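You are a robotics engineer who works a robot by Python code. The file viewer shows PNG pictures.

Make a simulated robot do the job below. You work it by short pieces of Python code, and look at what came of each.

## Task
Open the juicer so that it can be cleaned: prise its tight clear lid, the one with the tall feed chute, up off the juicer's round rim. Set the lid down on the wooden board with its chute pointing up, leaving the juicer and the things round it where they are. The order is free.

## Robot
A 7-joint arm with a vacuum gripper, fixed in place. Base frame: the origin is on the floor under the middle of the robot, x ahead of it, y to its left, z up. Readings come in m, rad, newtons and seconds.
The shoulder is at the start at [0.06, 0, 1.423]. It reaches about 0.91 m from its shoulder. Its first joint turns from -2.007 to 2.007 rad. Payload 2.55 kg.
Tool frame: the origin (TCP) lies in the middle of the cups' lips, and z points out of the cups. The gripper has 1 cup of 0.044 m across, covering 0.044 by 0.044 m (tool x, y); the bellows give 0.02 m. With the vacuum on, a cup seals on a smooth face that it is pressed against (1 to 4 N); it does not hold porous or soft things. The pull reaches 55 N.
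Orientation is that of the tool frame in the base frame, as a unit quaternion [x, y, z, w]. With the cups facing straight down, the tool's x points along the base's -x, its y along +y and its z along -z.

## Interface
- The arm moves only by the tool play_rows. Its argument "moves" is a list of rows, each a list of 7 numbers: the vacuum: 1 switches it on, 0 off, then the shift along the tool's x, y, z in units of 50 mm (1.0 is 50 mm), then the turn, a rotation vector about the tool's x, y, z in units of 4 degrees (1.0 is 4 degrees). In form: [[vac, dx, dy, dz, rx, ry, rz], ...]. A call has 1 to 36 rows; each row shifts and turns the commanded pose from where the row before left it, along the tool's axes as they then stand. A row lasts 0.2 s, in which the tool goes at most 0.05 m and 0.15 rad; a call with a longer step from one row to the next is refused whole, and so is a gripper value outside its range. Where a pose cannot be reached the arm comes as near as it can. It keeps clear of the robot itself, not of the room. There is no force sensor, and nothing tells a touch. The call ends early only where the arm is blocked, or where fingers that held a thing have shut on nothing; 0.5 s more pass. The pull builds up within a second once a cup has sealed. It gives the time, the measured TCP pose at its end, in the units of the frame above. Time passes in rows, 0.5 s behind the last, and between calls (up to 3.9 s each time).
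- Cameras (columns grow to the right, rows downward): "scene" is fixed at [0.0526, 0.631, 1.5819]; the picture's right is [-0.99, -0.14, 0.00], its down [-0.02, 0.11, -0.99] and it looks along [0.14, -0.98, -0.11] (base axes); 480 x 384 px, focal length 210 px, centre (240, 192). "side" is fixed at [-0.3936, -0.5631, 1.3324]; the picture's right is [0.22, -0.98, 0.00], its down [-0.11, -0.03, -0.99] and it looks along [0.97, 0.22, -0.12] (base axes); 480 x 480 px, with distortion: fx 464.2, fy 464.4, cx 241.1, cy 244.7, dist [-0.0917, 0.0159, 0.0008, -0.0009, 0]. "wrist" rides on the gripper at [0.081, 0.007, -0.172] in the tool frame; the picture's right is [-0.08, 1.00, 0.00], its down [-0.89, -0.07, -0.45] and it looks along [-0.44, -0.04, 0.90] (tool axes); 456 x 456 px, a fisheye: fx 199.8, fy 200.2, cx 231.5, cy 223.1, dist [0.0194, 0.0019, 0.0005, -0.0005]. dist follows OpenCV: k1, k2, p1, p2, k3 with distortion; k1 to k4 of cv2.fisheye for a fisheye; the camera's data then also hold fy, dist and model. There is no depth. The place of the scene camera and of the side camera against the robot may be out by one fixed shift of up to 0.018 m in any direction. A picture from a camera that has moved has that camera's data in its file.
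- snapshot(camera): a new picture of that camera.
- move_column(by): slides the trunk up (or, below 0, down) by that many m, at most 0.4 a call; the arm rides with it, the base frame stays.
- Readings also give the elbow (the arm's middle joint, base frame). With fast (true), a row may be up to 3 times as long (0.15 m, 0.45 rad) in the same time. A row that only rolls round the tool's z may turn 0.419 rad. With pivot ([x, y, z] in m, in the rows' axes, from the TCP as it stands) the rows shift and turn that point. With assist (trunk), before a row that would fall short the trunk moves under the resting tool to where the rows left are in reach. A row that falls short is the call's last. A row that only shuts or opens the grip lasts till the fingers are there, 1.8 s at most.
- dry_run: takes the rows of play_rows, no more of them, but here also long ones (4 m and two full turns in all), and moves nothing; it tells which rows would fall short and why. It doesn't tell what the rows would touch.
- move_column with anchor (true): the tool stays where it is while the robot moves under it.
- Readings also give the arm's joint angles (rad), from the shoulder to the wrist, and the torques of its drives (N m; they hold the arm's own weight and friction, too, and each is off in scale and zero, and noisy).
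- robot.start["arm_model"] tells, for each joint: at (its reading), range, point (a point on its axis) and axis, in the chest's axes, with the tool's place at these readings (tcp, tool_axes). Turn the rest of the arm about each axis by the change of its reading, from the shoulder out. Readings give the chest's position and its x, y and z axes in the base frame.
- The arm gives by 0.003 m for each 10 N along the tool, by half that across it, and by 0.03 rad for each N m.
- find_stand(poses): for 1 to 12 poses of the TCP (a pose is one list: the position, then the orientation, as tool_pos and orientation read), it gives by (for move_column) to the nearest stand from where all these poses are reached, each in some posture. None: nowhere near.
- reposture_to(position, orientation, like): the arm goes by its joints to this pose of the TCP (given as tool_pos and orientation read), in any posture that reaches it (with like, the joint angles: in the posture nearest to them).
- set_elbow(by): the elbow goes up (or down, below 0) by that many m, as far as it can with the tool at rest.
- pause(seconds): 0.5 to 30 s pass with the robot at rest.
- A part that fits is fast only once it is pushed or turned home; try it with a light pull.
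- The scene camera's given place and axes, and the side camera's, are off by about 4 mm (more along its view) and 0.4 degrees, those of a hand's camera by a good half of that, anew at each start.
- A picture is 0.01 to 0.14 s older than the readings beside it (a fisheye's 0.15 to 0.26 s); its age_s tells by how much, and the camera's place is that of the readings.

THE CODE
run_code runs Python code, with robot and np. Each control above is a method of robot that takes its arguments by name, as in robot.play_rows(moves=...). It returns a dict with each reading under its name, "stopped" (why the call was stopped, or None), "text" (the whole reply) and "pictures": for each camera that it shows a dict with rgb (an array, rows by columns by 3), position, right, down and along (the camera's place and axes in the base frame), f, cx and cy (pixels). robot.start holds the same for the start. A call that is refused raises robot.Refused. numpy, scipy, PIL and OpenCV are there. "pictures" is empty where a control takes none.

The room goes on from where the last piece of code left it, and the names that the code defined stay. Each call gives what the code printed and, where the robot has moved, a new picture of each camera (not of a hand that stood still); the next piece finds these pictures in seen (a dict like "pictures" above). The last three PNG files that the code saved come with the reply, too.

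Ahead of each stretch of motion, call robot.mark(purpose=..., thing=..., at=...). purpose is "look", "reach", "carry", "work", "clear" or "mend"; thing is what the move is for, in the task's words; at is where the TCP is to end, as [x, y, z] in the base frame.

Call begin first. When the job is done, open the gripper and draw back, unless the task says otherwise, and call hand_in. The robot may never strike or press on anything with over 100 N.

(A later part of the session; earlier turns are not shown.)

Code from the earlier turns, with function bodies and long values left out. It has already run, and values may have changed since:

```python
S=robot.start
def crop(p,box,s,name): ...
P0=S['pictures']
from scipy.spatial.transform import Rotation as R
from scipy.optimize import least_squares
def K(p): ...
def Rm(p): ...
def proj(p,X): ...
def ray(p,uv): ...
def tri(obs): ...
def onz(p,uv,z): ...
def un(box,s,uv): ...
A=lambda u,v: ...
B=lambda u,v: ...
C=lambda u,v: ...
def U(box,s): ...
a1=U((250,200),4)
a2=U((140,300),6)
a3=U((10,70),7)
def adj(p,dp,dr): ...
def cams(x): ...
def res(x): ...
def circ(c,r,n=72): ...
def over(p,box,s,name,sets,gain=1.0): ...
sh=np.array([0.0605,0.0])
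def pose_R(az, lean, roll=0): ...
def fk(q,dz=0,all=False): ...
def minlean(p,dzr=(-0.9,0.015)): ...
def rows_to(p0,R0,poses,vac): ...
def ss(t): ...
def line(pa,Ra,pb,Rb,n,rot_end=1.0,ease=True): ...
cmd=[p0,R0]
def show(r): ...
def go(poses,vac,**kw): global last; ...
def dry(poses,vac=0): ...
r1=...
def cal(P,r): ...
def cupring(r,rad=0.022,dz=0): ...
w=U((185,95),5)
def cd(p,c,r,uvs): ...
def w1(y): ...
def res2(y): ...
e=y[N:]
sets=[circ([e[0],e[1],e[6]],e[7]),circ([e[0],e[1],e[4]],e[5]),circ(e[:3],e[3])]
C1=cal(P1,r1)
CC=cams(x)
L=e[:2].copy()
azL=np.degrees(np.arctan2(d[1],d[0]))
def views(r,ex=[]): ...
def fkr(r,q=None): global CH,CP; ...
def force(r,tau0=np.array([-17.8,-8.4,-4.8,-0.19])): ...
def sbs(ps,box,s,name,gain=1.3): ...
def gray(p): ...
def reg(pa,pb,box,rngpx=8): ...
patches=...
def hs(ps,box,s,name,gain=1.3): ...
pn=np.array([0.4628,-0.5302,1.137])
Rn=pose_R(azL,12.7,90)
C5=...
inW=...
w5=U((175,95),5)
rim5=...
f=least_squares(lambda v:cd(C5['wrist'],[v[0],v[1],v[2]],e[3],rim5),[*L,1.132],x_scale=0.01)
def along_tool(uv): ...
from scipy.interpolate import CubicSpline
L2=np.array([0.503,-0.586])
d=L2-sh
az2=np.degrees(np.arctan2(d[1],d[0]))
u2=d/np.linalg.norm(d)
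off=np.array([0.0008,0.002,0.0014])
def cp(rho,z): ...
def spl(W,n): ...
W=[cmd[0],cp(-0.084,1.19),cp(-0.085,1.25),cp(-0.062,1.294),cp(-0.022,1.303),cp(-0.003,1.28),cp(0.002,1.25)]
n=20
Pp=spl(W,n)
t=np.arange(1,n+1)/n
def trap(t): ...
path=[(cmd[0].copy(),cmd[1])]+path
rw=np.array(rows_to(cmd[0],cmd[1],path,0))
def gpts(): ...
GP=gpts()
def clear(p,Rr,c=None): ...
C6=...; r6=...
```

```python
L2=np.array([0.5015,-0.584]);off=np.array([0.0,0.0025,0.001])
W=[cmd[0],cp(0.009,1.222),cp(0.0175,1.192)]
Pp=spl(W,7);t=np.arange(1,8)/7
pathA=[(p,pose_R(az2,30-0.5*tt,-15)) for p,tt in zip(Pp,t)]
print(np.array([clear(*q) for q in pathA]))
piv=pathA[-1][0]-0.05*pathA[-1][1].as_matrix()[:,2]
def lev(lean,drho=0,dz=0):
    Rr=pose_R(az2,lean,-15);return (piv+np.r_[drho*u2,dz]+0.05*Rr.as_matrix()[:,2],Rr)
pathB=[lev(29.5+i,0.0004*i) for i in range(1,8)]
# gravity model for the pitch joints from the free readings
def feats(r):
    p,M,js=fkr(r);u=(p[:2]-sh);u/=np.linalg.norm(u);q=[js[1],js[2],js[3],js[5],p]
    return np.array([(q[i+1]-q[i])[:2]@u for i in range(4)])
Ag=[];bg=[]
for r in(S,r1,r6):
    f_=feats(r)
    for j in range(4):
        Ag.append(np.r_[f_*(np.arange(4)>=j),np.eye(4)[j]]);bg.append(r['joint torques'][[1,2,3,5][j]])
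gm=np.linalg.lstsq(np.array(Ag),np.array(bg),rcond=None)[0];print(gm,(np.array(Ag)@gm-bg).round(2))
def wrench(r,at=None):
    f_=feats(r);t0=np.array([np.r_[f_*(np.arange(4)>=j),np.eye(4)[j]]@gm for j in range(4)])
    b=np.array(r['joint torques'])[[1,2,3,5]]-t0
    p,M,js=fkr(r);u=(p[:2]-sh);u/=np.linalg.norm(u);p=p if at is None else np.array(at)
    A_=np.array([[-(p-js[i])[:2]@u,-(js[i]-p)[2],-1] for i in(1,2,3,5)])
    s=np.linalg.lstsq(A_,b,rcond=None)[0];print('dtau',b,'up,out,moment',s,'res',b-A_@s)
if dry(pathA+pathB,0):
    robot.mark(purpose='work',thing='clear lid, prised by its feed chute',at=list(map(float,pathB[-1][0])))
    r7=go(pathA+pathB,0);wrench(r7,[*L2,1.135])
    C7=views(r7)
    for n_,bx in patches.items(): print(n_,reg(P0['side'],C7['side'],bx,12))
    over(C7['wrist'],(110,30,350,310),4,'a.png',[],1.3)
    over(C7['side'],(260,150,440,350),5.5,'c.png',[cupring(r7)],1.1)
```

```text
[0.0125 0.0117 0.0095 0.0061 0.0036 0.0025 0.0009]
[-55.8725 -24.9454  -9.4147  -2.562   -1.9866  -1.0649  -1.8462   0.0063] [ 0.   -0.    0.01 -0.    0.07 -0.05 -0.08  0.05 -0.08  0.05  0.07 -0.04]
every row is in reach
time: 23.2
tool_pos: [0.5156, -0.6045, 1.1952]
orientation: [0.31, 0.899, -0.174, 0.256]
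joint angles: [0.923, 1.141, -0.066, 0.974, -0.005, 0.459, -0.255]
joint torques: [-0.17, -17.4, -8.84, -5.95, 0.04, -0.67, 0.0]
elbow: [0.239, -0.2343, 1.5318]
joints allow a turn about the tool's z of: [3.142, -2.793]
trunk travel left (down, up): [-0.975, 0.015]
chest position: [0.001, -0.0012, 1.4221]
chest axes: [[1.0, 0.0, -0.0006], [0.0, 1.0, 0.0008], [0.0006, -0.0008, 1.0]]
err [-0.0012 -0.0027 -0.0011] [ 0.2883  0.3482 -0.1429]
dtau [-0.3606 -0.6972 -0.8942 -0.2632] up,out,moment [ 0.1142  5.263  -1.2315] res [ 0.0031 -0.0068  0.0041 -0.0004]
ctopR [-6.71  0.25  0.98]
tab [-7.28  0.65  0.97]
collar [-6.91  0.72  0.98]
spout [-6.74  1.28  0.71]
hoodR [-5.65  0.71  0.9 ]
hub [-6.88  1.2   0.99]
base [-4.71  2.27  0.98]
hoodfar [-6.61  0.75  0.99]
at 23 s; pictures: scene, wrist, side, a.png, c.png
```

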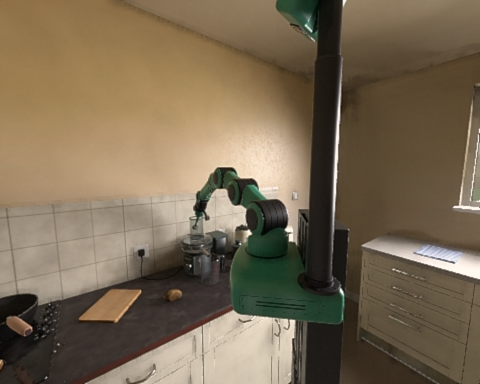

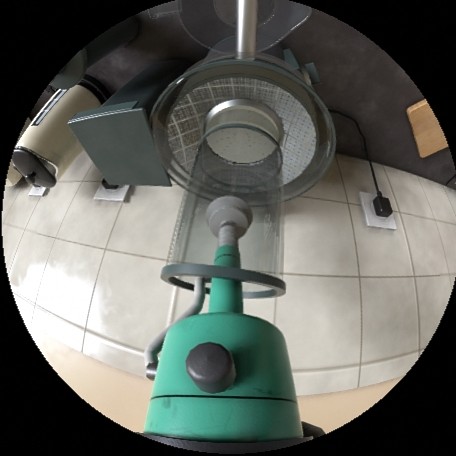

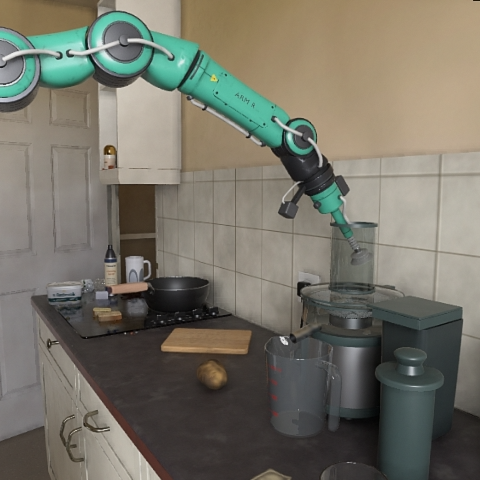

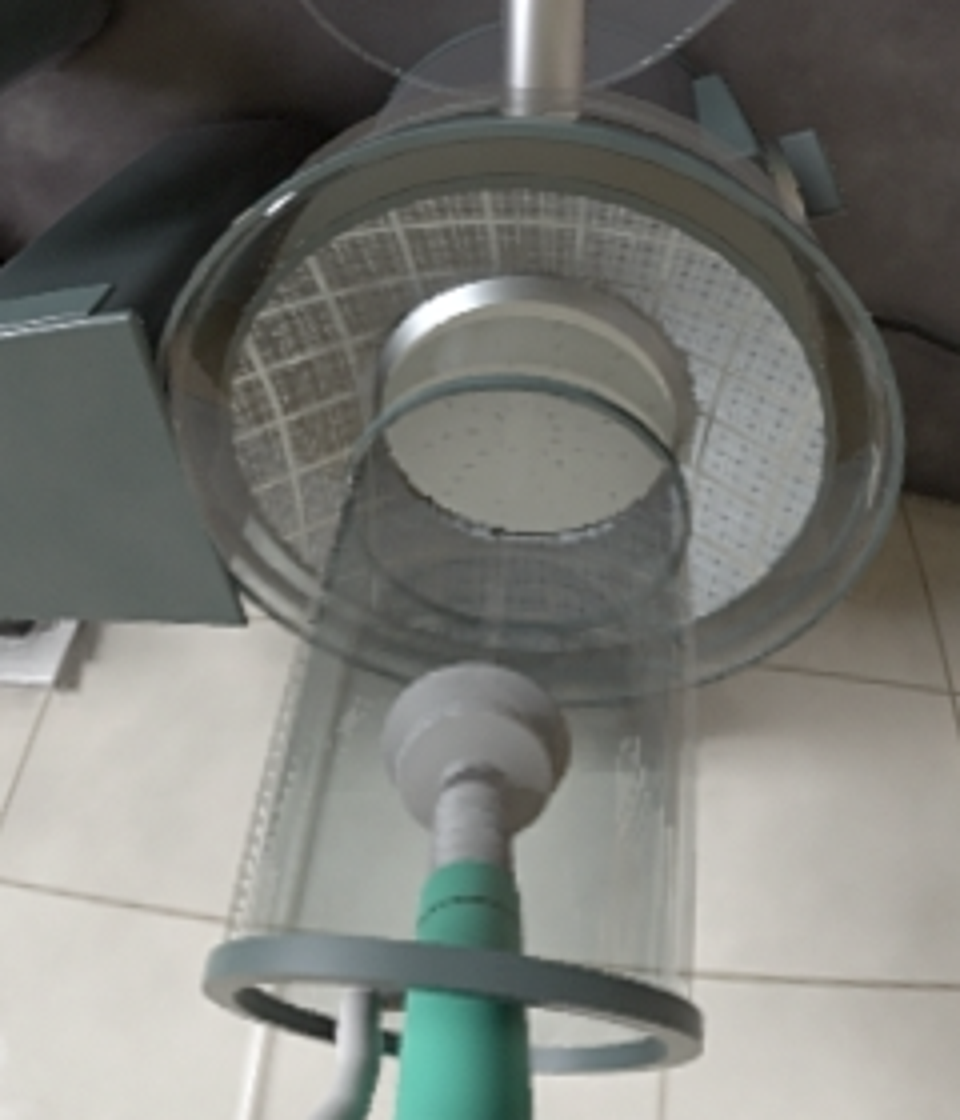

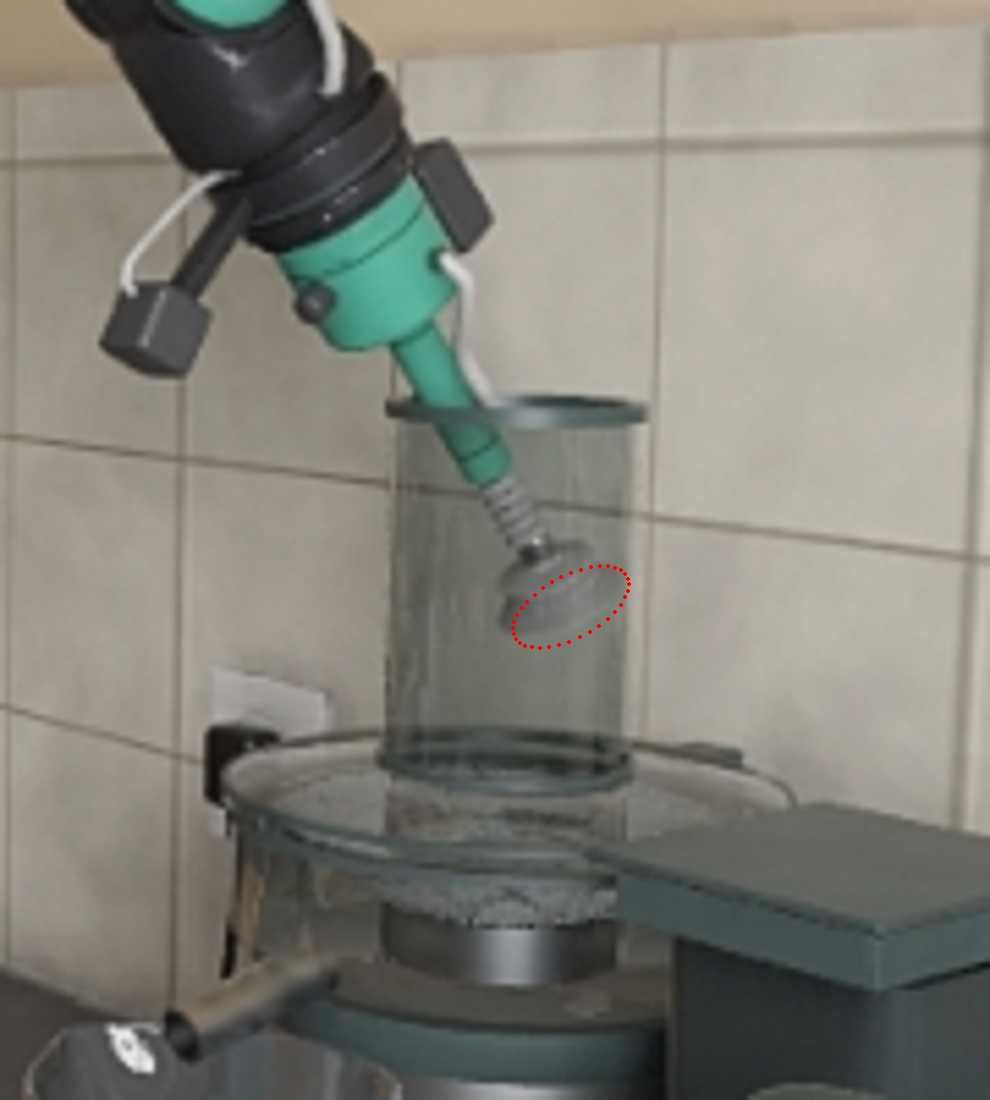

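```python
def lever(dl,n,s=0.09,drho=0,dz=0,feed=0):
    pv=cmd[0]-s*cmd[1].as_matrix()[:,2];ax=np.array([u2[1],-u2[0],0]);out=[]
    for i in range(1,n+1):
        t=i/n;Rr=R.from_rotvec(ax*np.radians(dl*t))*cmd[1]
        out.append((pv+np.r_[drho*t*u2,dz*t]+(s+feed*t)*Rr.as_matrix()[:,2],Rr))
    return out
def leanof(Rr): return np.degrees(np.arccos(-Rr.as_matrix()[2,2]))
pat2=dict(ctopR=(362,217,384,232),tab=(379,280,400,292),collar=(338,282,378,297),hoodR=(449,301,468,318),hub=(327,315,371,332),foot=(341,412,360,423),jug=(262,335,282,420))
def report(r):
    wrench(r,[*L2,1.135]);Cx=views(r)
    er=np.array(r['tool_pos'])-cmd[0]+off
    print('lean cmd/act',leanof(cmd[1]),leanof(R.from_quat(r['orientation'])),'rho',(np.array(r['tool_pos'])[:2]-L2)@u2,'defl',er[:2]@u2,er[2])
    print({n_:reg(C6['side'],Cx['side'],bx,12).tolist() for n_,bx in pat2.items()})
    over(Cx['wrist'],(110,30,350,310),4,'a.png',[],1.3)
    over(Cx['side'],(260,150,440,350),5.5,'c.png',[cupring(r)],1.1)
    return Cx
path=lever(5,5);print(leanof(path[-1][1]))
if dry(path,0):
    robot.mark(purpose='work',thing='clear lid, prised by its feed chute',at=list(map(float,path[-1][0])))
    r8=go(path,0);C8=report(r8)
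```

```text
41.499999999999986
every row is in reach
time: 24.5
tool_pos: [0.518, -0.6073, 1.199]
orientation: [0.311, 0.886, -0.193, 0.285]
joint angles: [0.923, 1.091, -0.03, 1.054, -0.014, 0.323, -0.237]
joint torques: [-0.76, -18.82, -9.93, -7.36, 0.05, -1.54, -0.15]
elbow: [0.2382, -0.237, 1.5389]
joints allow a turn about the tool's z of: [3.316, -2.793]
trunk travel left (down, up): [-0.975, 0.015]
chest position: [-0.0002, -0.0002, 1.4232]
chest axes: [[1.0, -0.0001, -0.0004], [0.0001, 1.0, 0.0005], [0.0004, -0.0005, 1.0]]
err [-0.0025 -0.0006 -0.0023] [ 1.0839  0.6179 -0.6833]
dtau [-2.0277 -1.8409 -2.3422 -1.0946] up,out,moment [ 1.2023  5.3415 -0.5197] res [-0.1278  0.2777 -0.1685  0.0185]
lean cmd/act 41.499999999999986 40.261989426083524 rho 0.028537298207932826 defl -0.00298441665625663 -0.0012660443506732353
{'ctopR': [0.07, -0.05, 0.99], 'tab': [-0.0, 0.0, 1.0], 'collar': [0.0, -0.0, 1.0], 'hoodR': [0.01, -0.01, 1.0], 'hub': [0.0, -0.01, 1.0], 'foot': [-0.04, 0.01, 1.0], 'jug': [-0.0, -0.0, 1.0]}
at 24 s; pictures: scene, wrist, side, a.png, c.png
```

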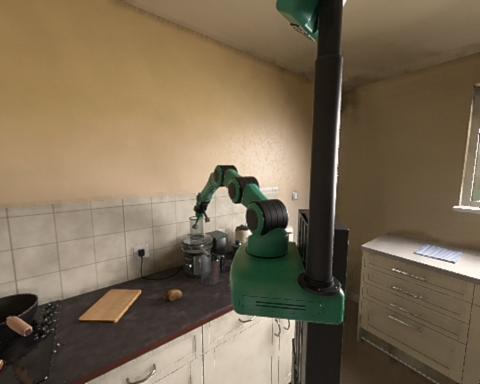

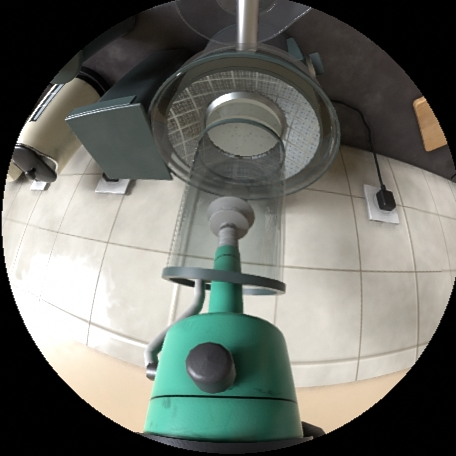

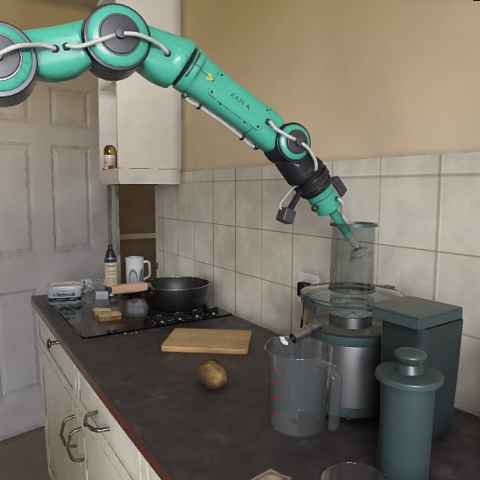

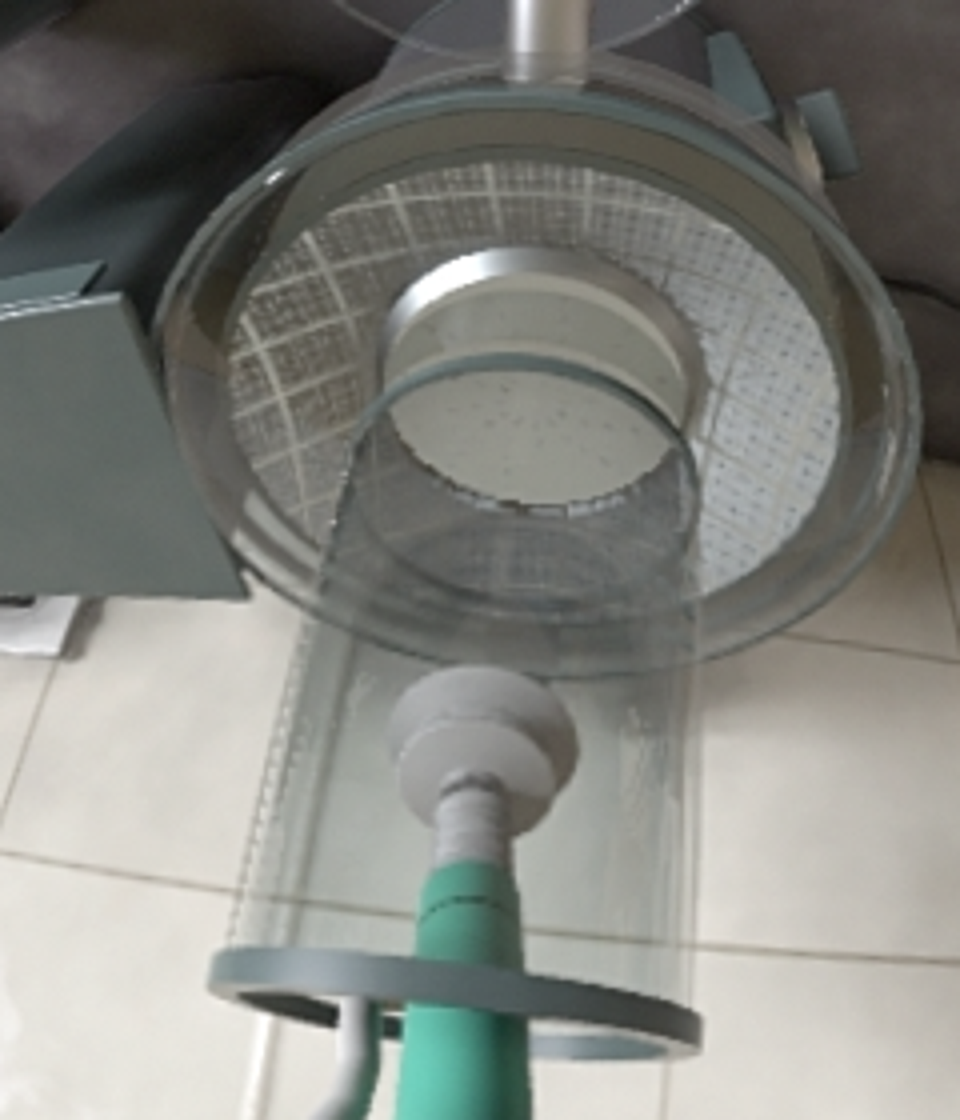

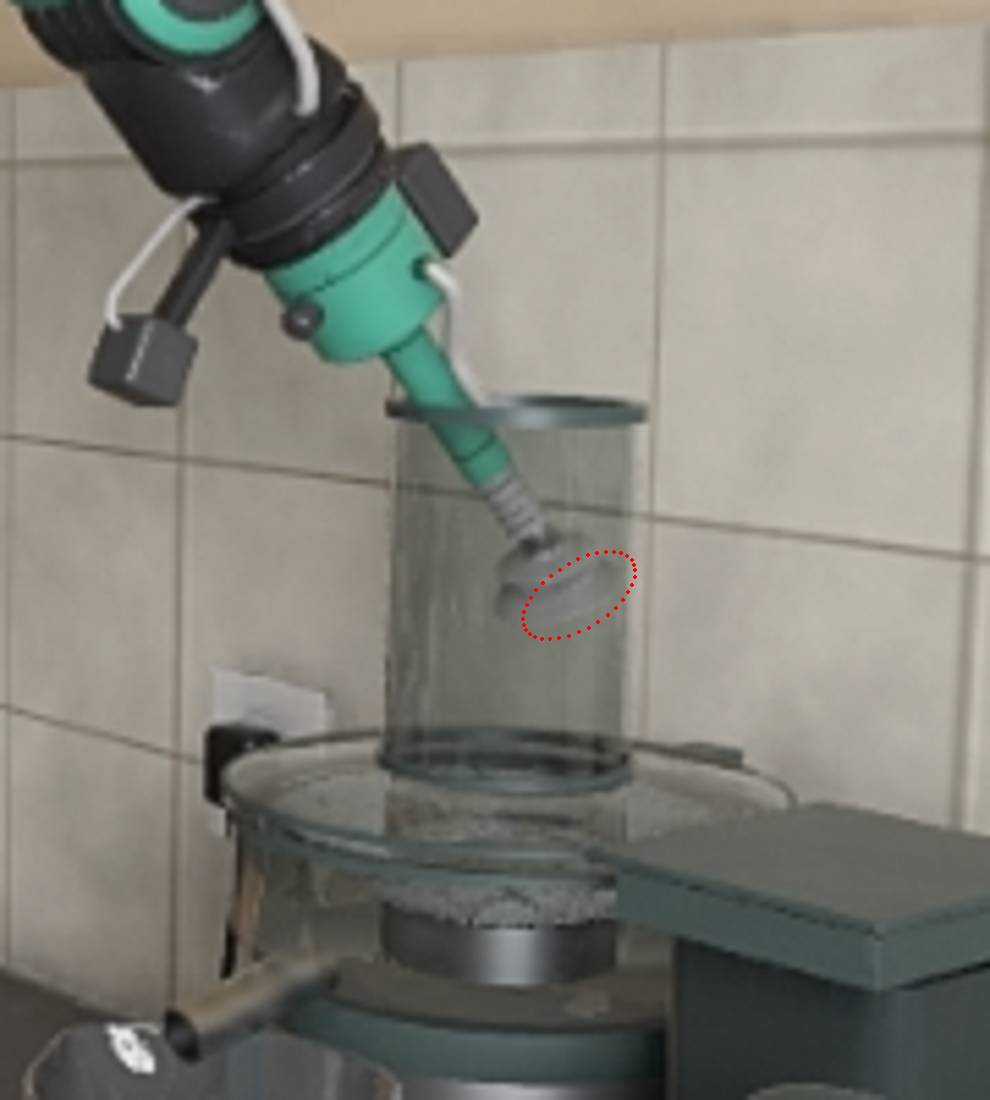

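```python
path=lever(5,5,s=0.12);print(leanof(path[-1][1]))
if dry(path,0):
    robot.mark(purpose='work',thing='clear lid, prised by its feed chute',at=list(map(float,path[-1][0])))
    r9=go(path,0);C9=report(r9)
```

```text
46.499999999999986
every row is in reach
time: 25.7
tool_pos: [0.5206, -0.6096, 1.2044]
orientation: [0.302, 0.874, -0.211, 0.316]
joint angles: [0.923, 1.058, 0.0, 1.108, 0.002, 0.195, -0.258]
joint torques: [0.59, -19.5, -11.28, -9.29, -0.28, -2.28, -0.01]
elbow: [0.2348, -0.2335, 1.5452]
joints allow a turn about the tool's z of: [3.316, -2.793]
trunk travel left (down, up): [-0.975, 0.015]
chest position: [0.0006, -0.0003, 1.423]
chest axes: [[1.0, 0.0002, -0.0003], [-0.0002, 1.0, -0.0001], [0.0003, 0.0001, 1.0]]
err [-0.0044  0.0031 -0.0041] [ 1.5962  0.9128 -0.082 ]
dtau [-2.8783 -3.2217 -4.299  -1.7946] up,out,moment [ 0.9459 13.3667 -1.8399] res [-0.1749  0.3803 -0.233   0.0276]
lean cmd/act 46.499999999999986 44.67640153507514 rho 0.03193956792873421 defl -0.007112665671041228 -0.0031381817621031214
{'ctopR': [0.1, -0.06, 0.99], 'tab': [0.01, 0.0, 1.0], 'collar': [0.02, 0.01, 1.0], 'hoodR': [0.01, 0.0, 1.0], 'hub': [-0.03, -0.01, 1.0], 'foot': [-0.04, 0.0, 1.0], 'jug': [-0.0, 0.0, 1.0]}
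at 26 s; pictures: scene, wrist, side, a.png, c.png
```

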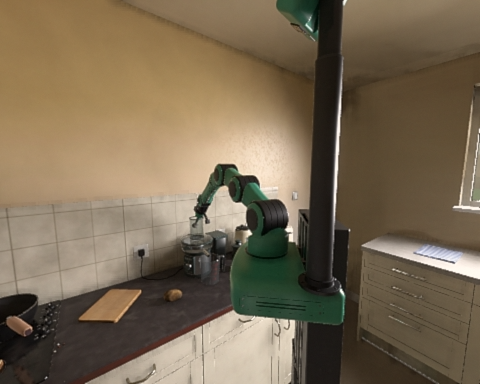

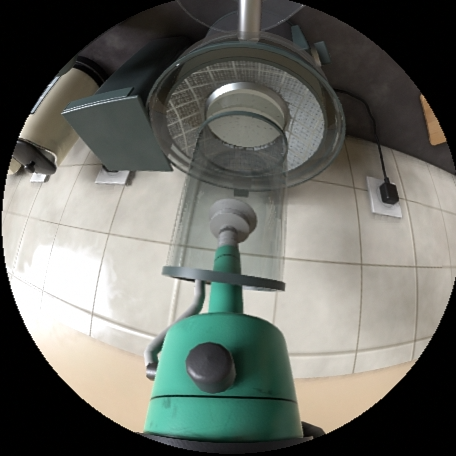

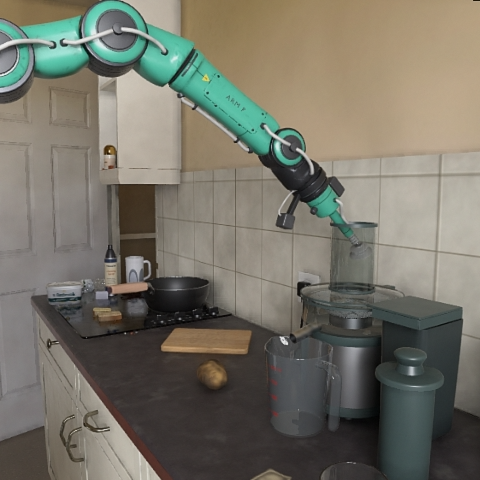

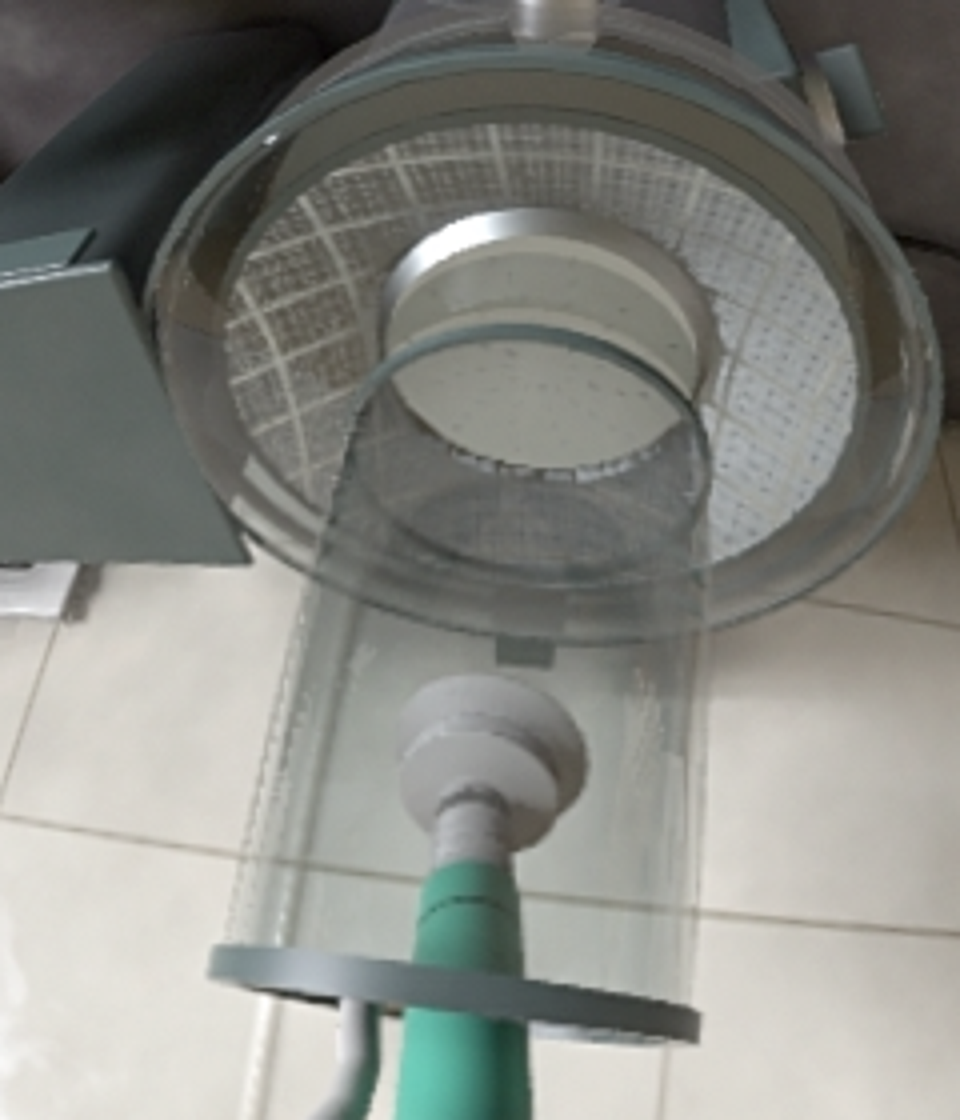

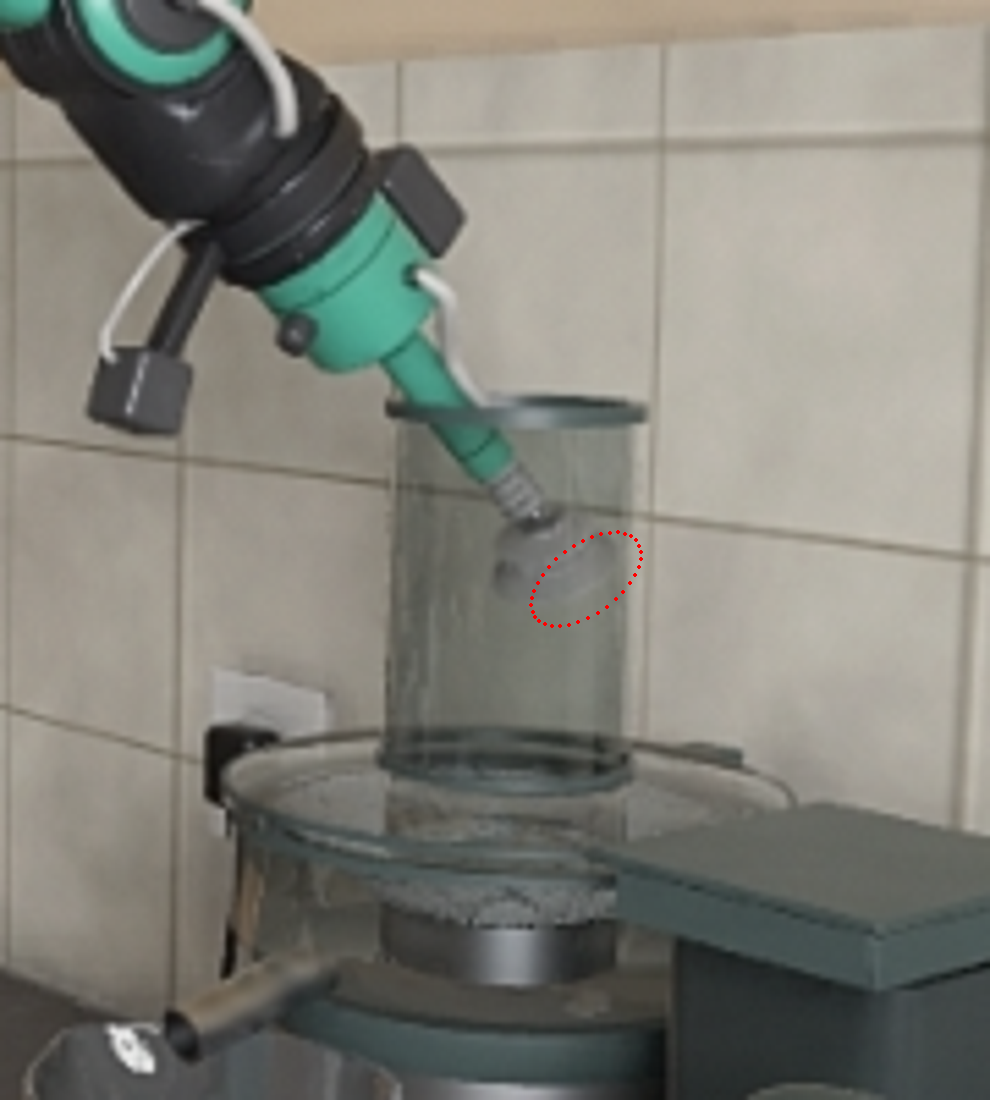

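```python
def seat(lean,sc,gap=-0.002):
    l=np.radians(lean);t=0.0093+gap
    rho=-0.038+t*np.cos(l)+sc*np.sin(l);z=1.267+t*np.sin(l)-sc*np.cos(l)
    return cp(rho,z),pose_R(az2,lean,-15)
def seatof(p,Rr):
    l=np.radians(leanof(Rr));a=(p[:2]-L2)@u2+0.038;b=p[2]-1.267
    return leanof(Rr),a*np.sin(l)-b*np.cos(l),a*np.cos(l)+b*np.sin(l)-0.0093
for r in (r7,r8,r9): print(seatof(np.array(r['tool_pos']),R.from_quat(r['orientation'])))
s0=seatof(cmd[0]-off,cmd[1]);print(s0)
keys=[(44.5,.094,0.000),(41.5,.094,-0.001),(38.5,.095,-0.002),(35.5,.098,-0.002),(33,.103,-0.002),(31,.109,-.002),(30,.114,-.002),(30.5,.116,-.002),(31.5,.116,-.0015),(32.5,.116,-.001),(33.5,.116,0.0),(34.5,.1155,0.001),(35.5,.115,0.0025)]
path=[seat(*k) for k in keys]
if dry(path,0):
    robot.mark(purpose='work',thing='clear lid, prised by its feed chute',at=list(map(float,path[-1][0])))
    r10=go(path,0);C10=report(r10);print(seatof(np.array(r10['tool_pos']),R.from_quat(r10['orientation'])))
```

```text
(np.float64(36.06032827334239), np.float64(0.09504261767477923), np.float64(-0.0007510455292674169))
(np.float64(40.261989426083524), np.float64(0.094892582548314), np.float64(-0.0024728607658278355))
(np.float64(44.67640153507514), np.float64(0.09368882108308334), np.float64(-0.0035809121251702443))
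(np.float64(46.499999999999986), np.float64(0.09682253014565548), np.float64(0.0006071785622680896))
every row is in reach
time: 28.6
tool_pos: [0.5219, -0.6102, 1.1796]
orientation: [0.31, 0.902, -0.166, 0.25]
joint angles: [0.925, 1.248, -0.087, 0.841, 0.002, 0.531, -0.262]
joint torques: [-0.54, -19.44, -10.56, -8.14, 0.17, -1.58, 0.0]
elbow: [0.2472, -0.2478, 1.504]
joints allow a turn about the tool's z of: [3.142, -2.618]
trunk travel left (down, up): [-0.975, 0.015]
chest position: [-0.0005, -0.0001, 1.4229]
chest axes: [[1.0, 0.0, 0.0001], [0.0, 1.0, -0.0002], [-0.0001, 0.0002, 1.0]]
err [-0.0027  0.0019 -0.0016] [0.5867 0.1689 0.0792]
dtau [-1.9489 -2.3054 -3.0491 -1.1868] up,out,moment [ 0.5347 15.4824 -3.0069] res [-0.1041  0.2299 -0.1404  0.0146]
lean cmd/act 35.499999999999986 34.93074307335847 rho 0.033201783711756555 defl -0.005185619311606178 -0.0006290102664120454
{'ctopR': [0.24, -0.11, 0.98], 'tab': [0.12, 0.02, 1.0], 'collar': [0.16, -0.1, 0.99], 'hoodR': [0.11, -0.02, 1.0], 'hub': [0.13, -0.09, 1.0], 'foot': [0.07, -0.07, 1.0], 'jug': [0.0, -0.0, 1.0]}
(np.float64(34.93074307335847), np.float64(0.11242356669522194), np.float64(-0.0009695945320330294))
at 29 s; pictures: scene, wrist, side, a.png, c.png
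```

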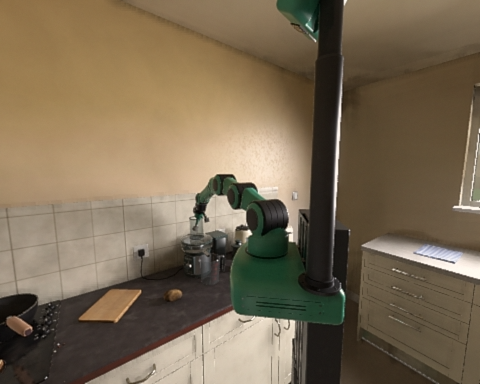

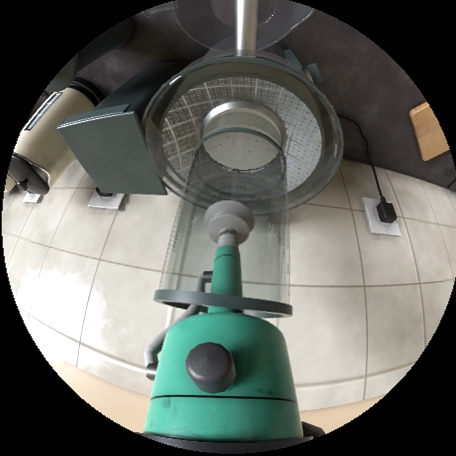

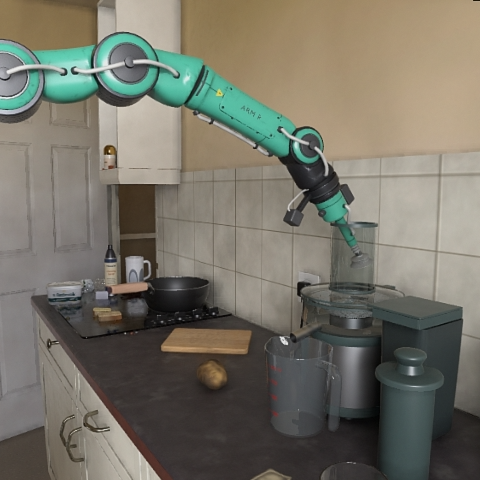

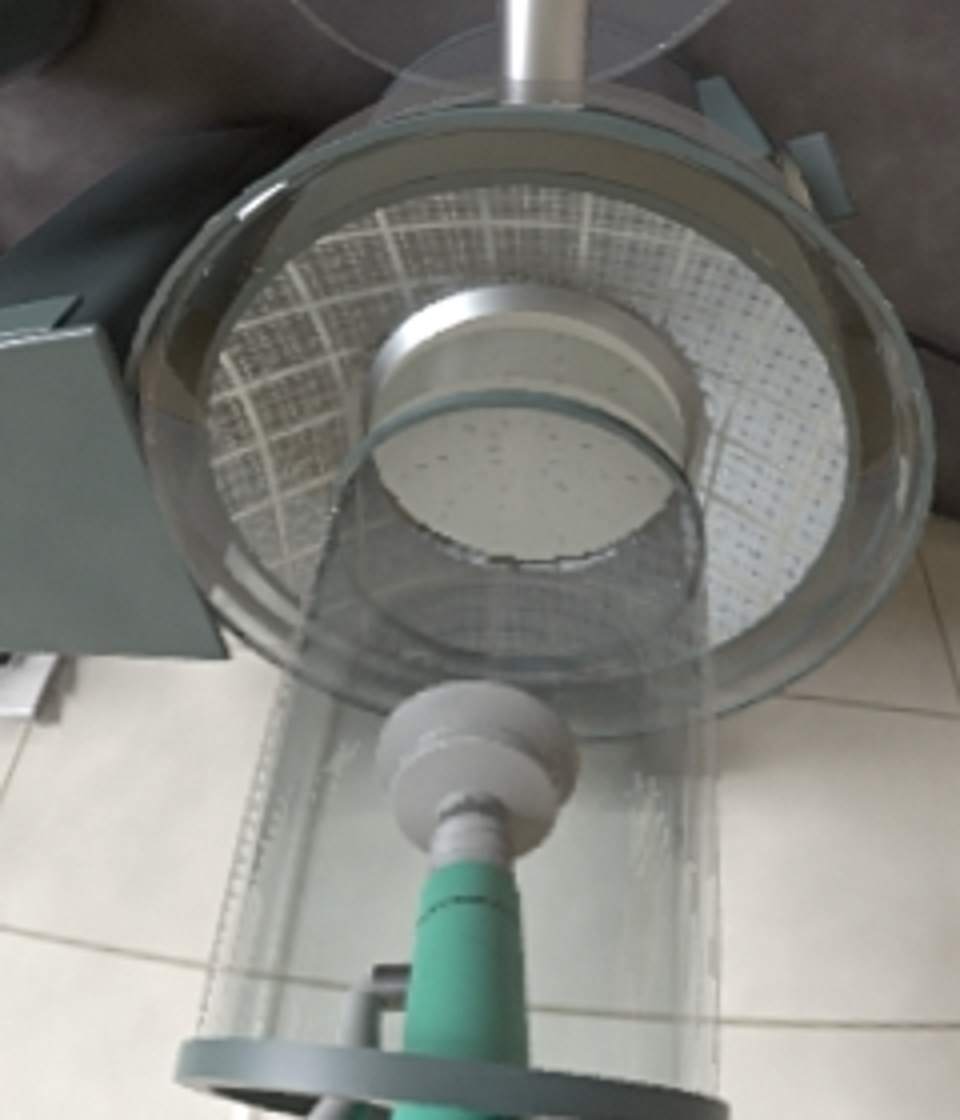

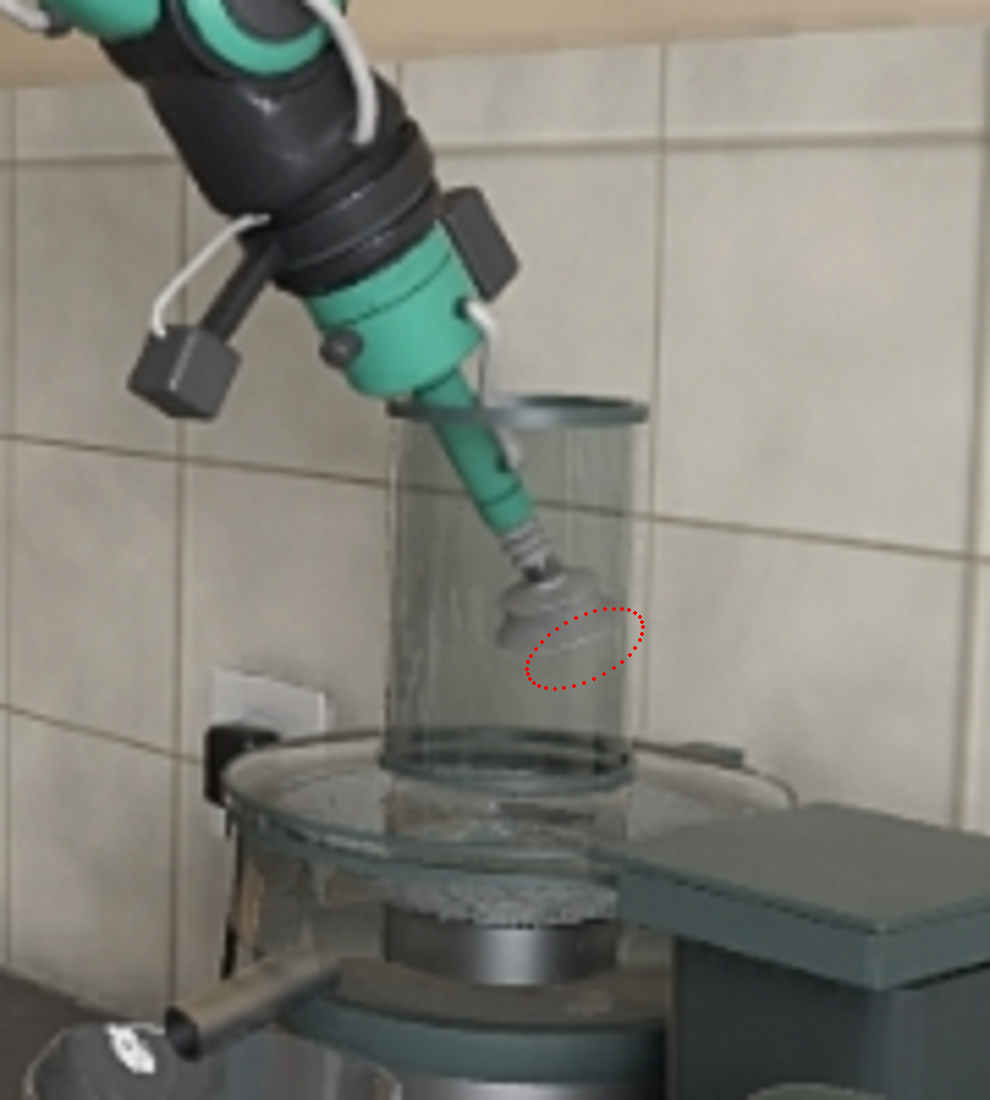

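```python
def seatgo(k1,n):
    k0=np.array(seatof(cmd[0]-off,cmd[1]));k1=np.array(k1)
    path=[seat(*(k0+(k1-k0)*i/n)) for i in range(1,n+1)]
    robot.mark(purpose='work',thing='clear lid, prised by its feed chute',at=list(map(float,path[-1][0])))
    r=go(path,0);Cx=report(r);print(np.array(seatof(np.array(r['tool_pos']),R.from_quat(r['orientation']))));return r,Cx
r11,C11=seatgo((42.5,.118,0.003),7)
```

```text
time: 30.5
tool_pos: [0.5239, -0.6152, 1.1815]
orientation: [0.305, 0.895, -0.173, 0.275]
joint angles: [0.93, 1.216, -0.061, 0.89, 0.059, 0.435, -0.319]
joint torques: [-2.96, -22.23, -13.2, -11.3, 0.46, -3.5, 0.04]
elbow: [0.2384, -0.245, 1.512]
joints allow a turn about the tool's z of: [3.316, -2.793]
trunk travel left (down, up): [-0.975, 0.015]
chest position: [-0.0006, -0.0018, 1.4232]
chest axes: [[1.0, -0.0004, 0.001], [0.0004, 1.0, 0.0007], [-0.001, -0.0007, 1.0]]
err [-0.0082  0.0068 -0.0078] [4.257  1.9815 0.6937]
dtau [-4.8493 -4.963  -6.2223 -3.0767] up,out,moment [ 1.5253 20.5773 -2.4433] res [-0.2429  0.5393 -0.3335  0.0372]
lean cmd/act 42.49999999999999 37.92570931792985 rho 0.038397180175294636 defl -0.012390975566117792 -0.006811033810077639
{'ctopR': [1.63, -0.22, 0.97], 'tab': [-0.72, -0.76, 0.99], 'collar': [2.24, -0.18, 0.98], 'hoodR': [4.1, -2.11, 1.0], 'hub': [2.3, -0.18, 0.99], 'foot': [4.12, -0.14, 0.99], 'jug': [-0.0, -0.02, 1.0]}
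[37.9257  0.1144 -0.0016]
at 30 s; pictures: scene, wrist, side, a.png, c.png
```

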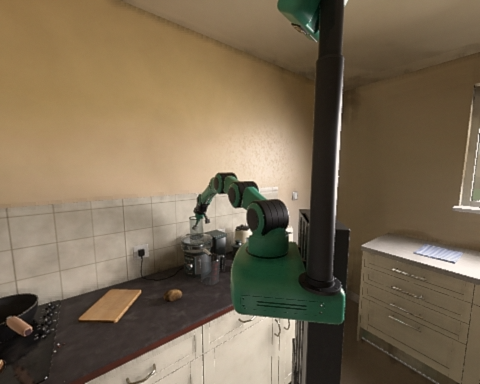

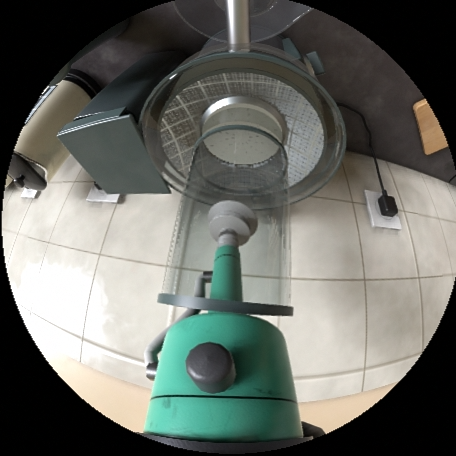

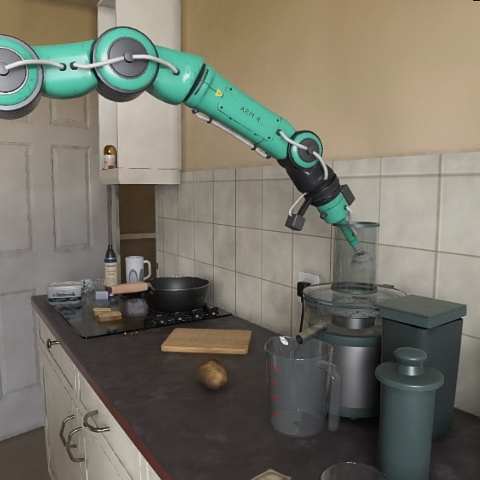

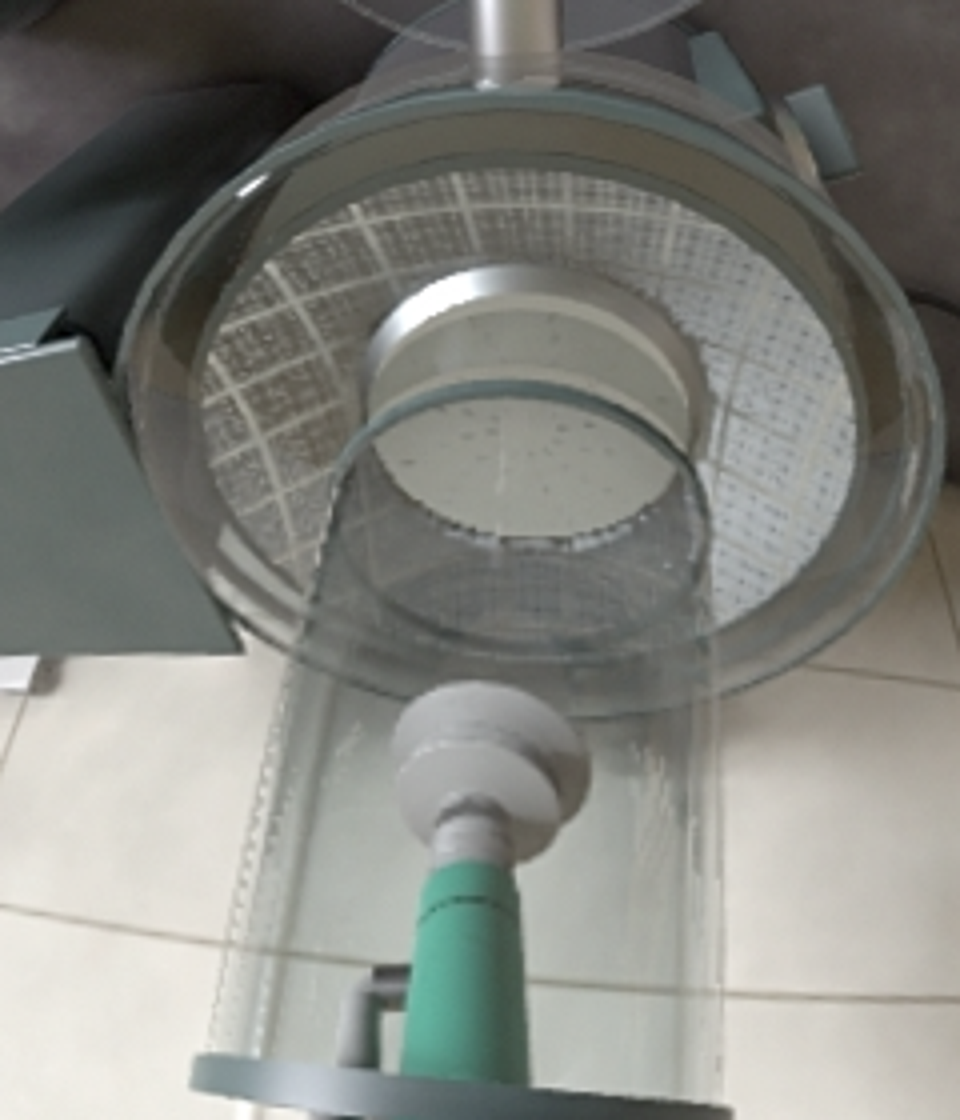

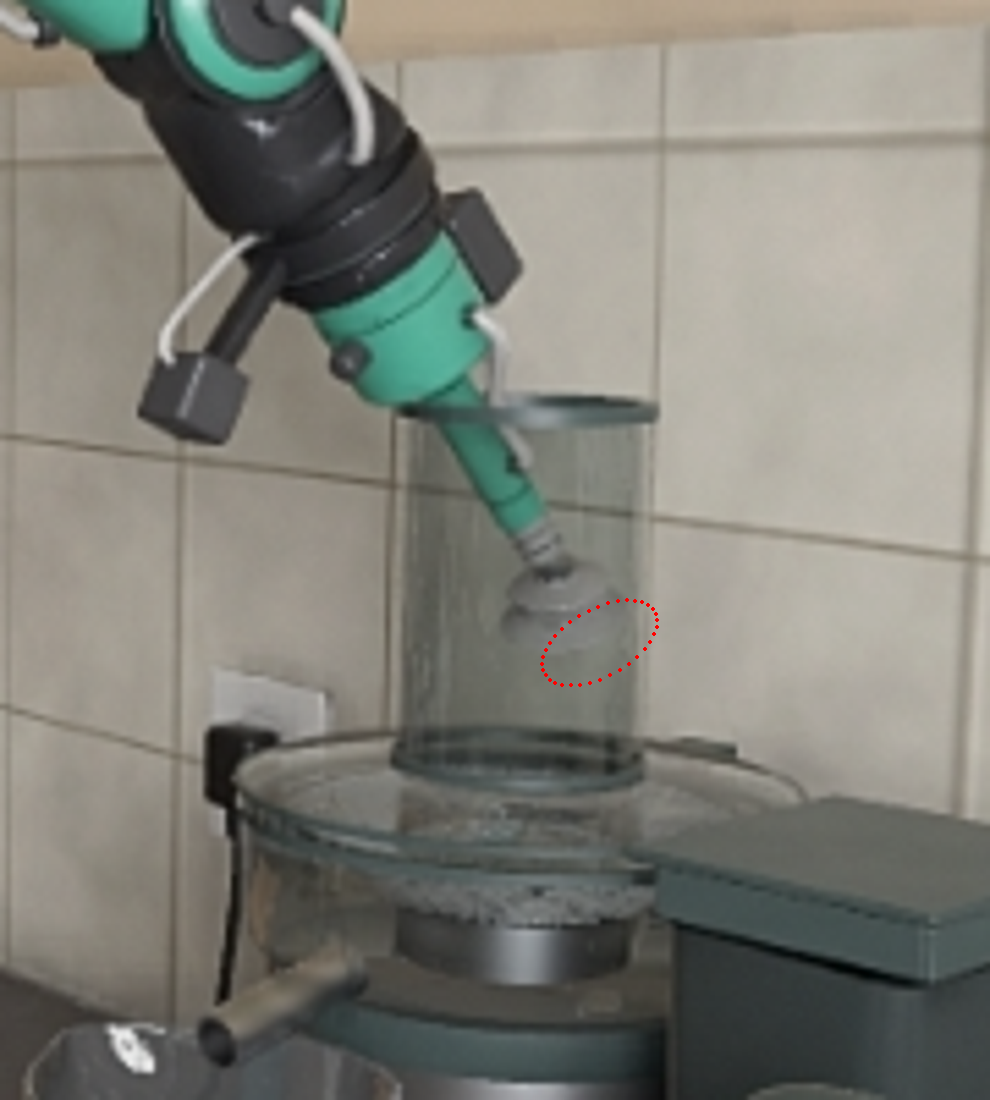

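```python
def levgo(dl,n,**kw):
    path=lever(dl,n,**kw)
    robot.mark(purpose='work',thing='clear lid, prised by its feed chute',at=list(map(float,path[-1][0])))
    r=go(path,0);Cx=report(r);print(np.array(seatof(np.array(r['tool_pos']),R.from_quat(r['orientation']))));return r,Cx
r12,C12=levgo(4.5,5,s=0.075)
```

```text
time: 31.8
tool_pos: [0.5296, -0.6142, 1.1866]
orientation: [0.303, 0.885, -0.188, 0.299]
joint angles: [0.927, 1.173, -0.035, 0.953, 0.079, 0.33, -0.335]
joint torques: [-2.43, -21.9, -12.56, -10.94, 0.55, -3.8, -0.08]
elbow: [0.2423, -0.2396, 1.5161]
joints allow a turn about the tool's z of: [3.316, -2.793]
trunk travel left (down, up): [-0.975, 0.015]
chest position: [-0.0008, -0.0014, 1.4226]
chest axes: [[1.0, 0.0, 0.0005], [0.0, 1.0, 0.0009], [-0.0005, -0.0009, 1.0]]
err [-0.005   0.0112 -0.0069] [5.1828 2.5098 0.6333]
dtau [-4.6899 -4.3568 -5.883  -3.345 ] up,out,moment [ 0.8396 14.0921 -0.3112] res [-0.3314  0.735  -0.4569  0.0533]
lean cmd/act 46.99999999999998 41.370206181471936 rho 0.04103403113270628 defl -0.013936386658969409 -0.005856957066149416
{'ctopR': [0.27, -0.76, 0.98], 'tab': [-1.8, -1.55, 0.96], 'collar': [1.44, -0.69, 0.96], 'hoodR': [3.44, -4.94, 1.0], 'hub': [1.92, -1.28, 0.98], 'foot': [5.37, -0.89, 0.99], 'jug': [-0.0, -0.01, 1.0]}
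[41.3702  0.1126 -0.0031]
at 32 s; pictures: scene, wrist, side, a.png, c.png
```

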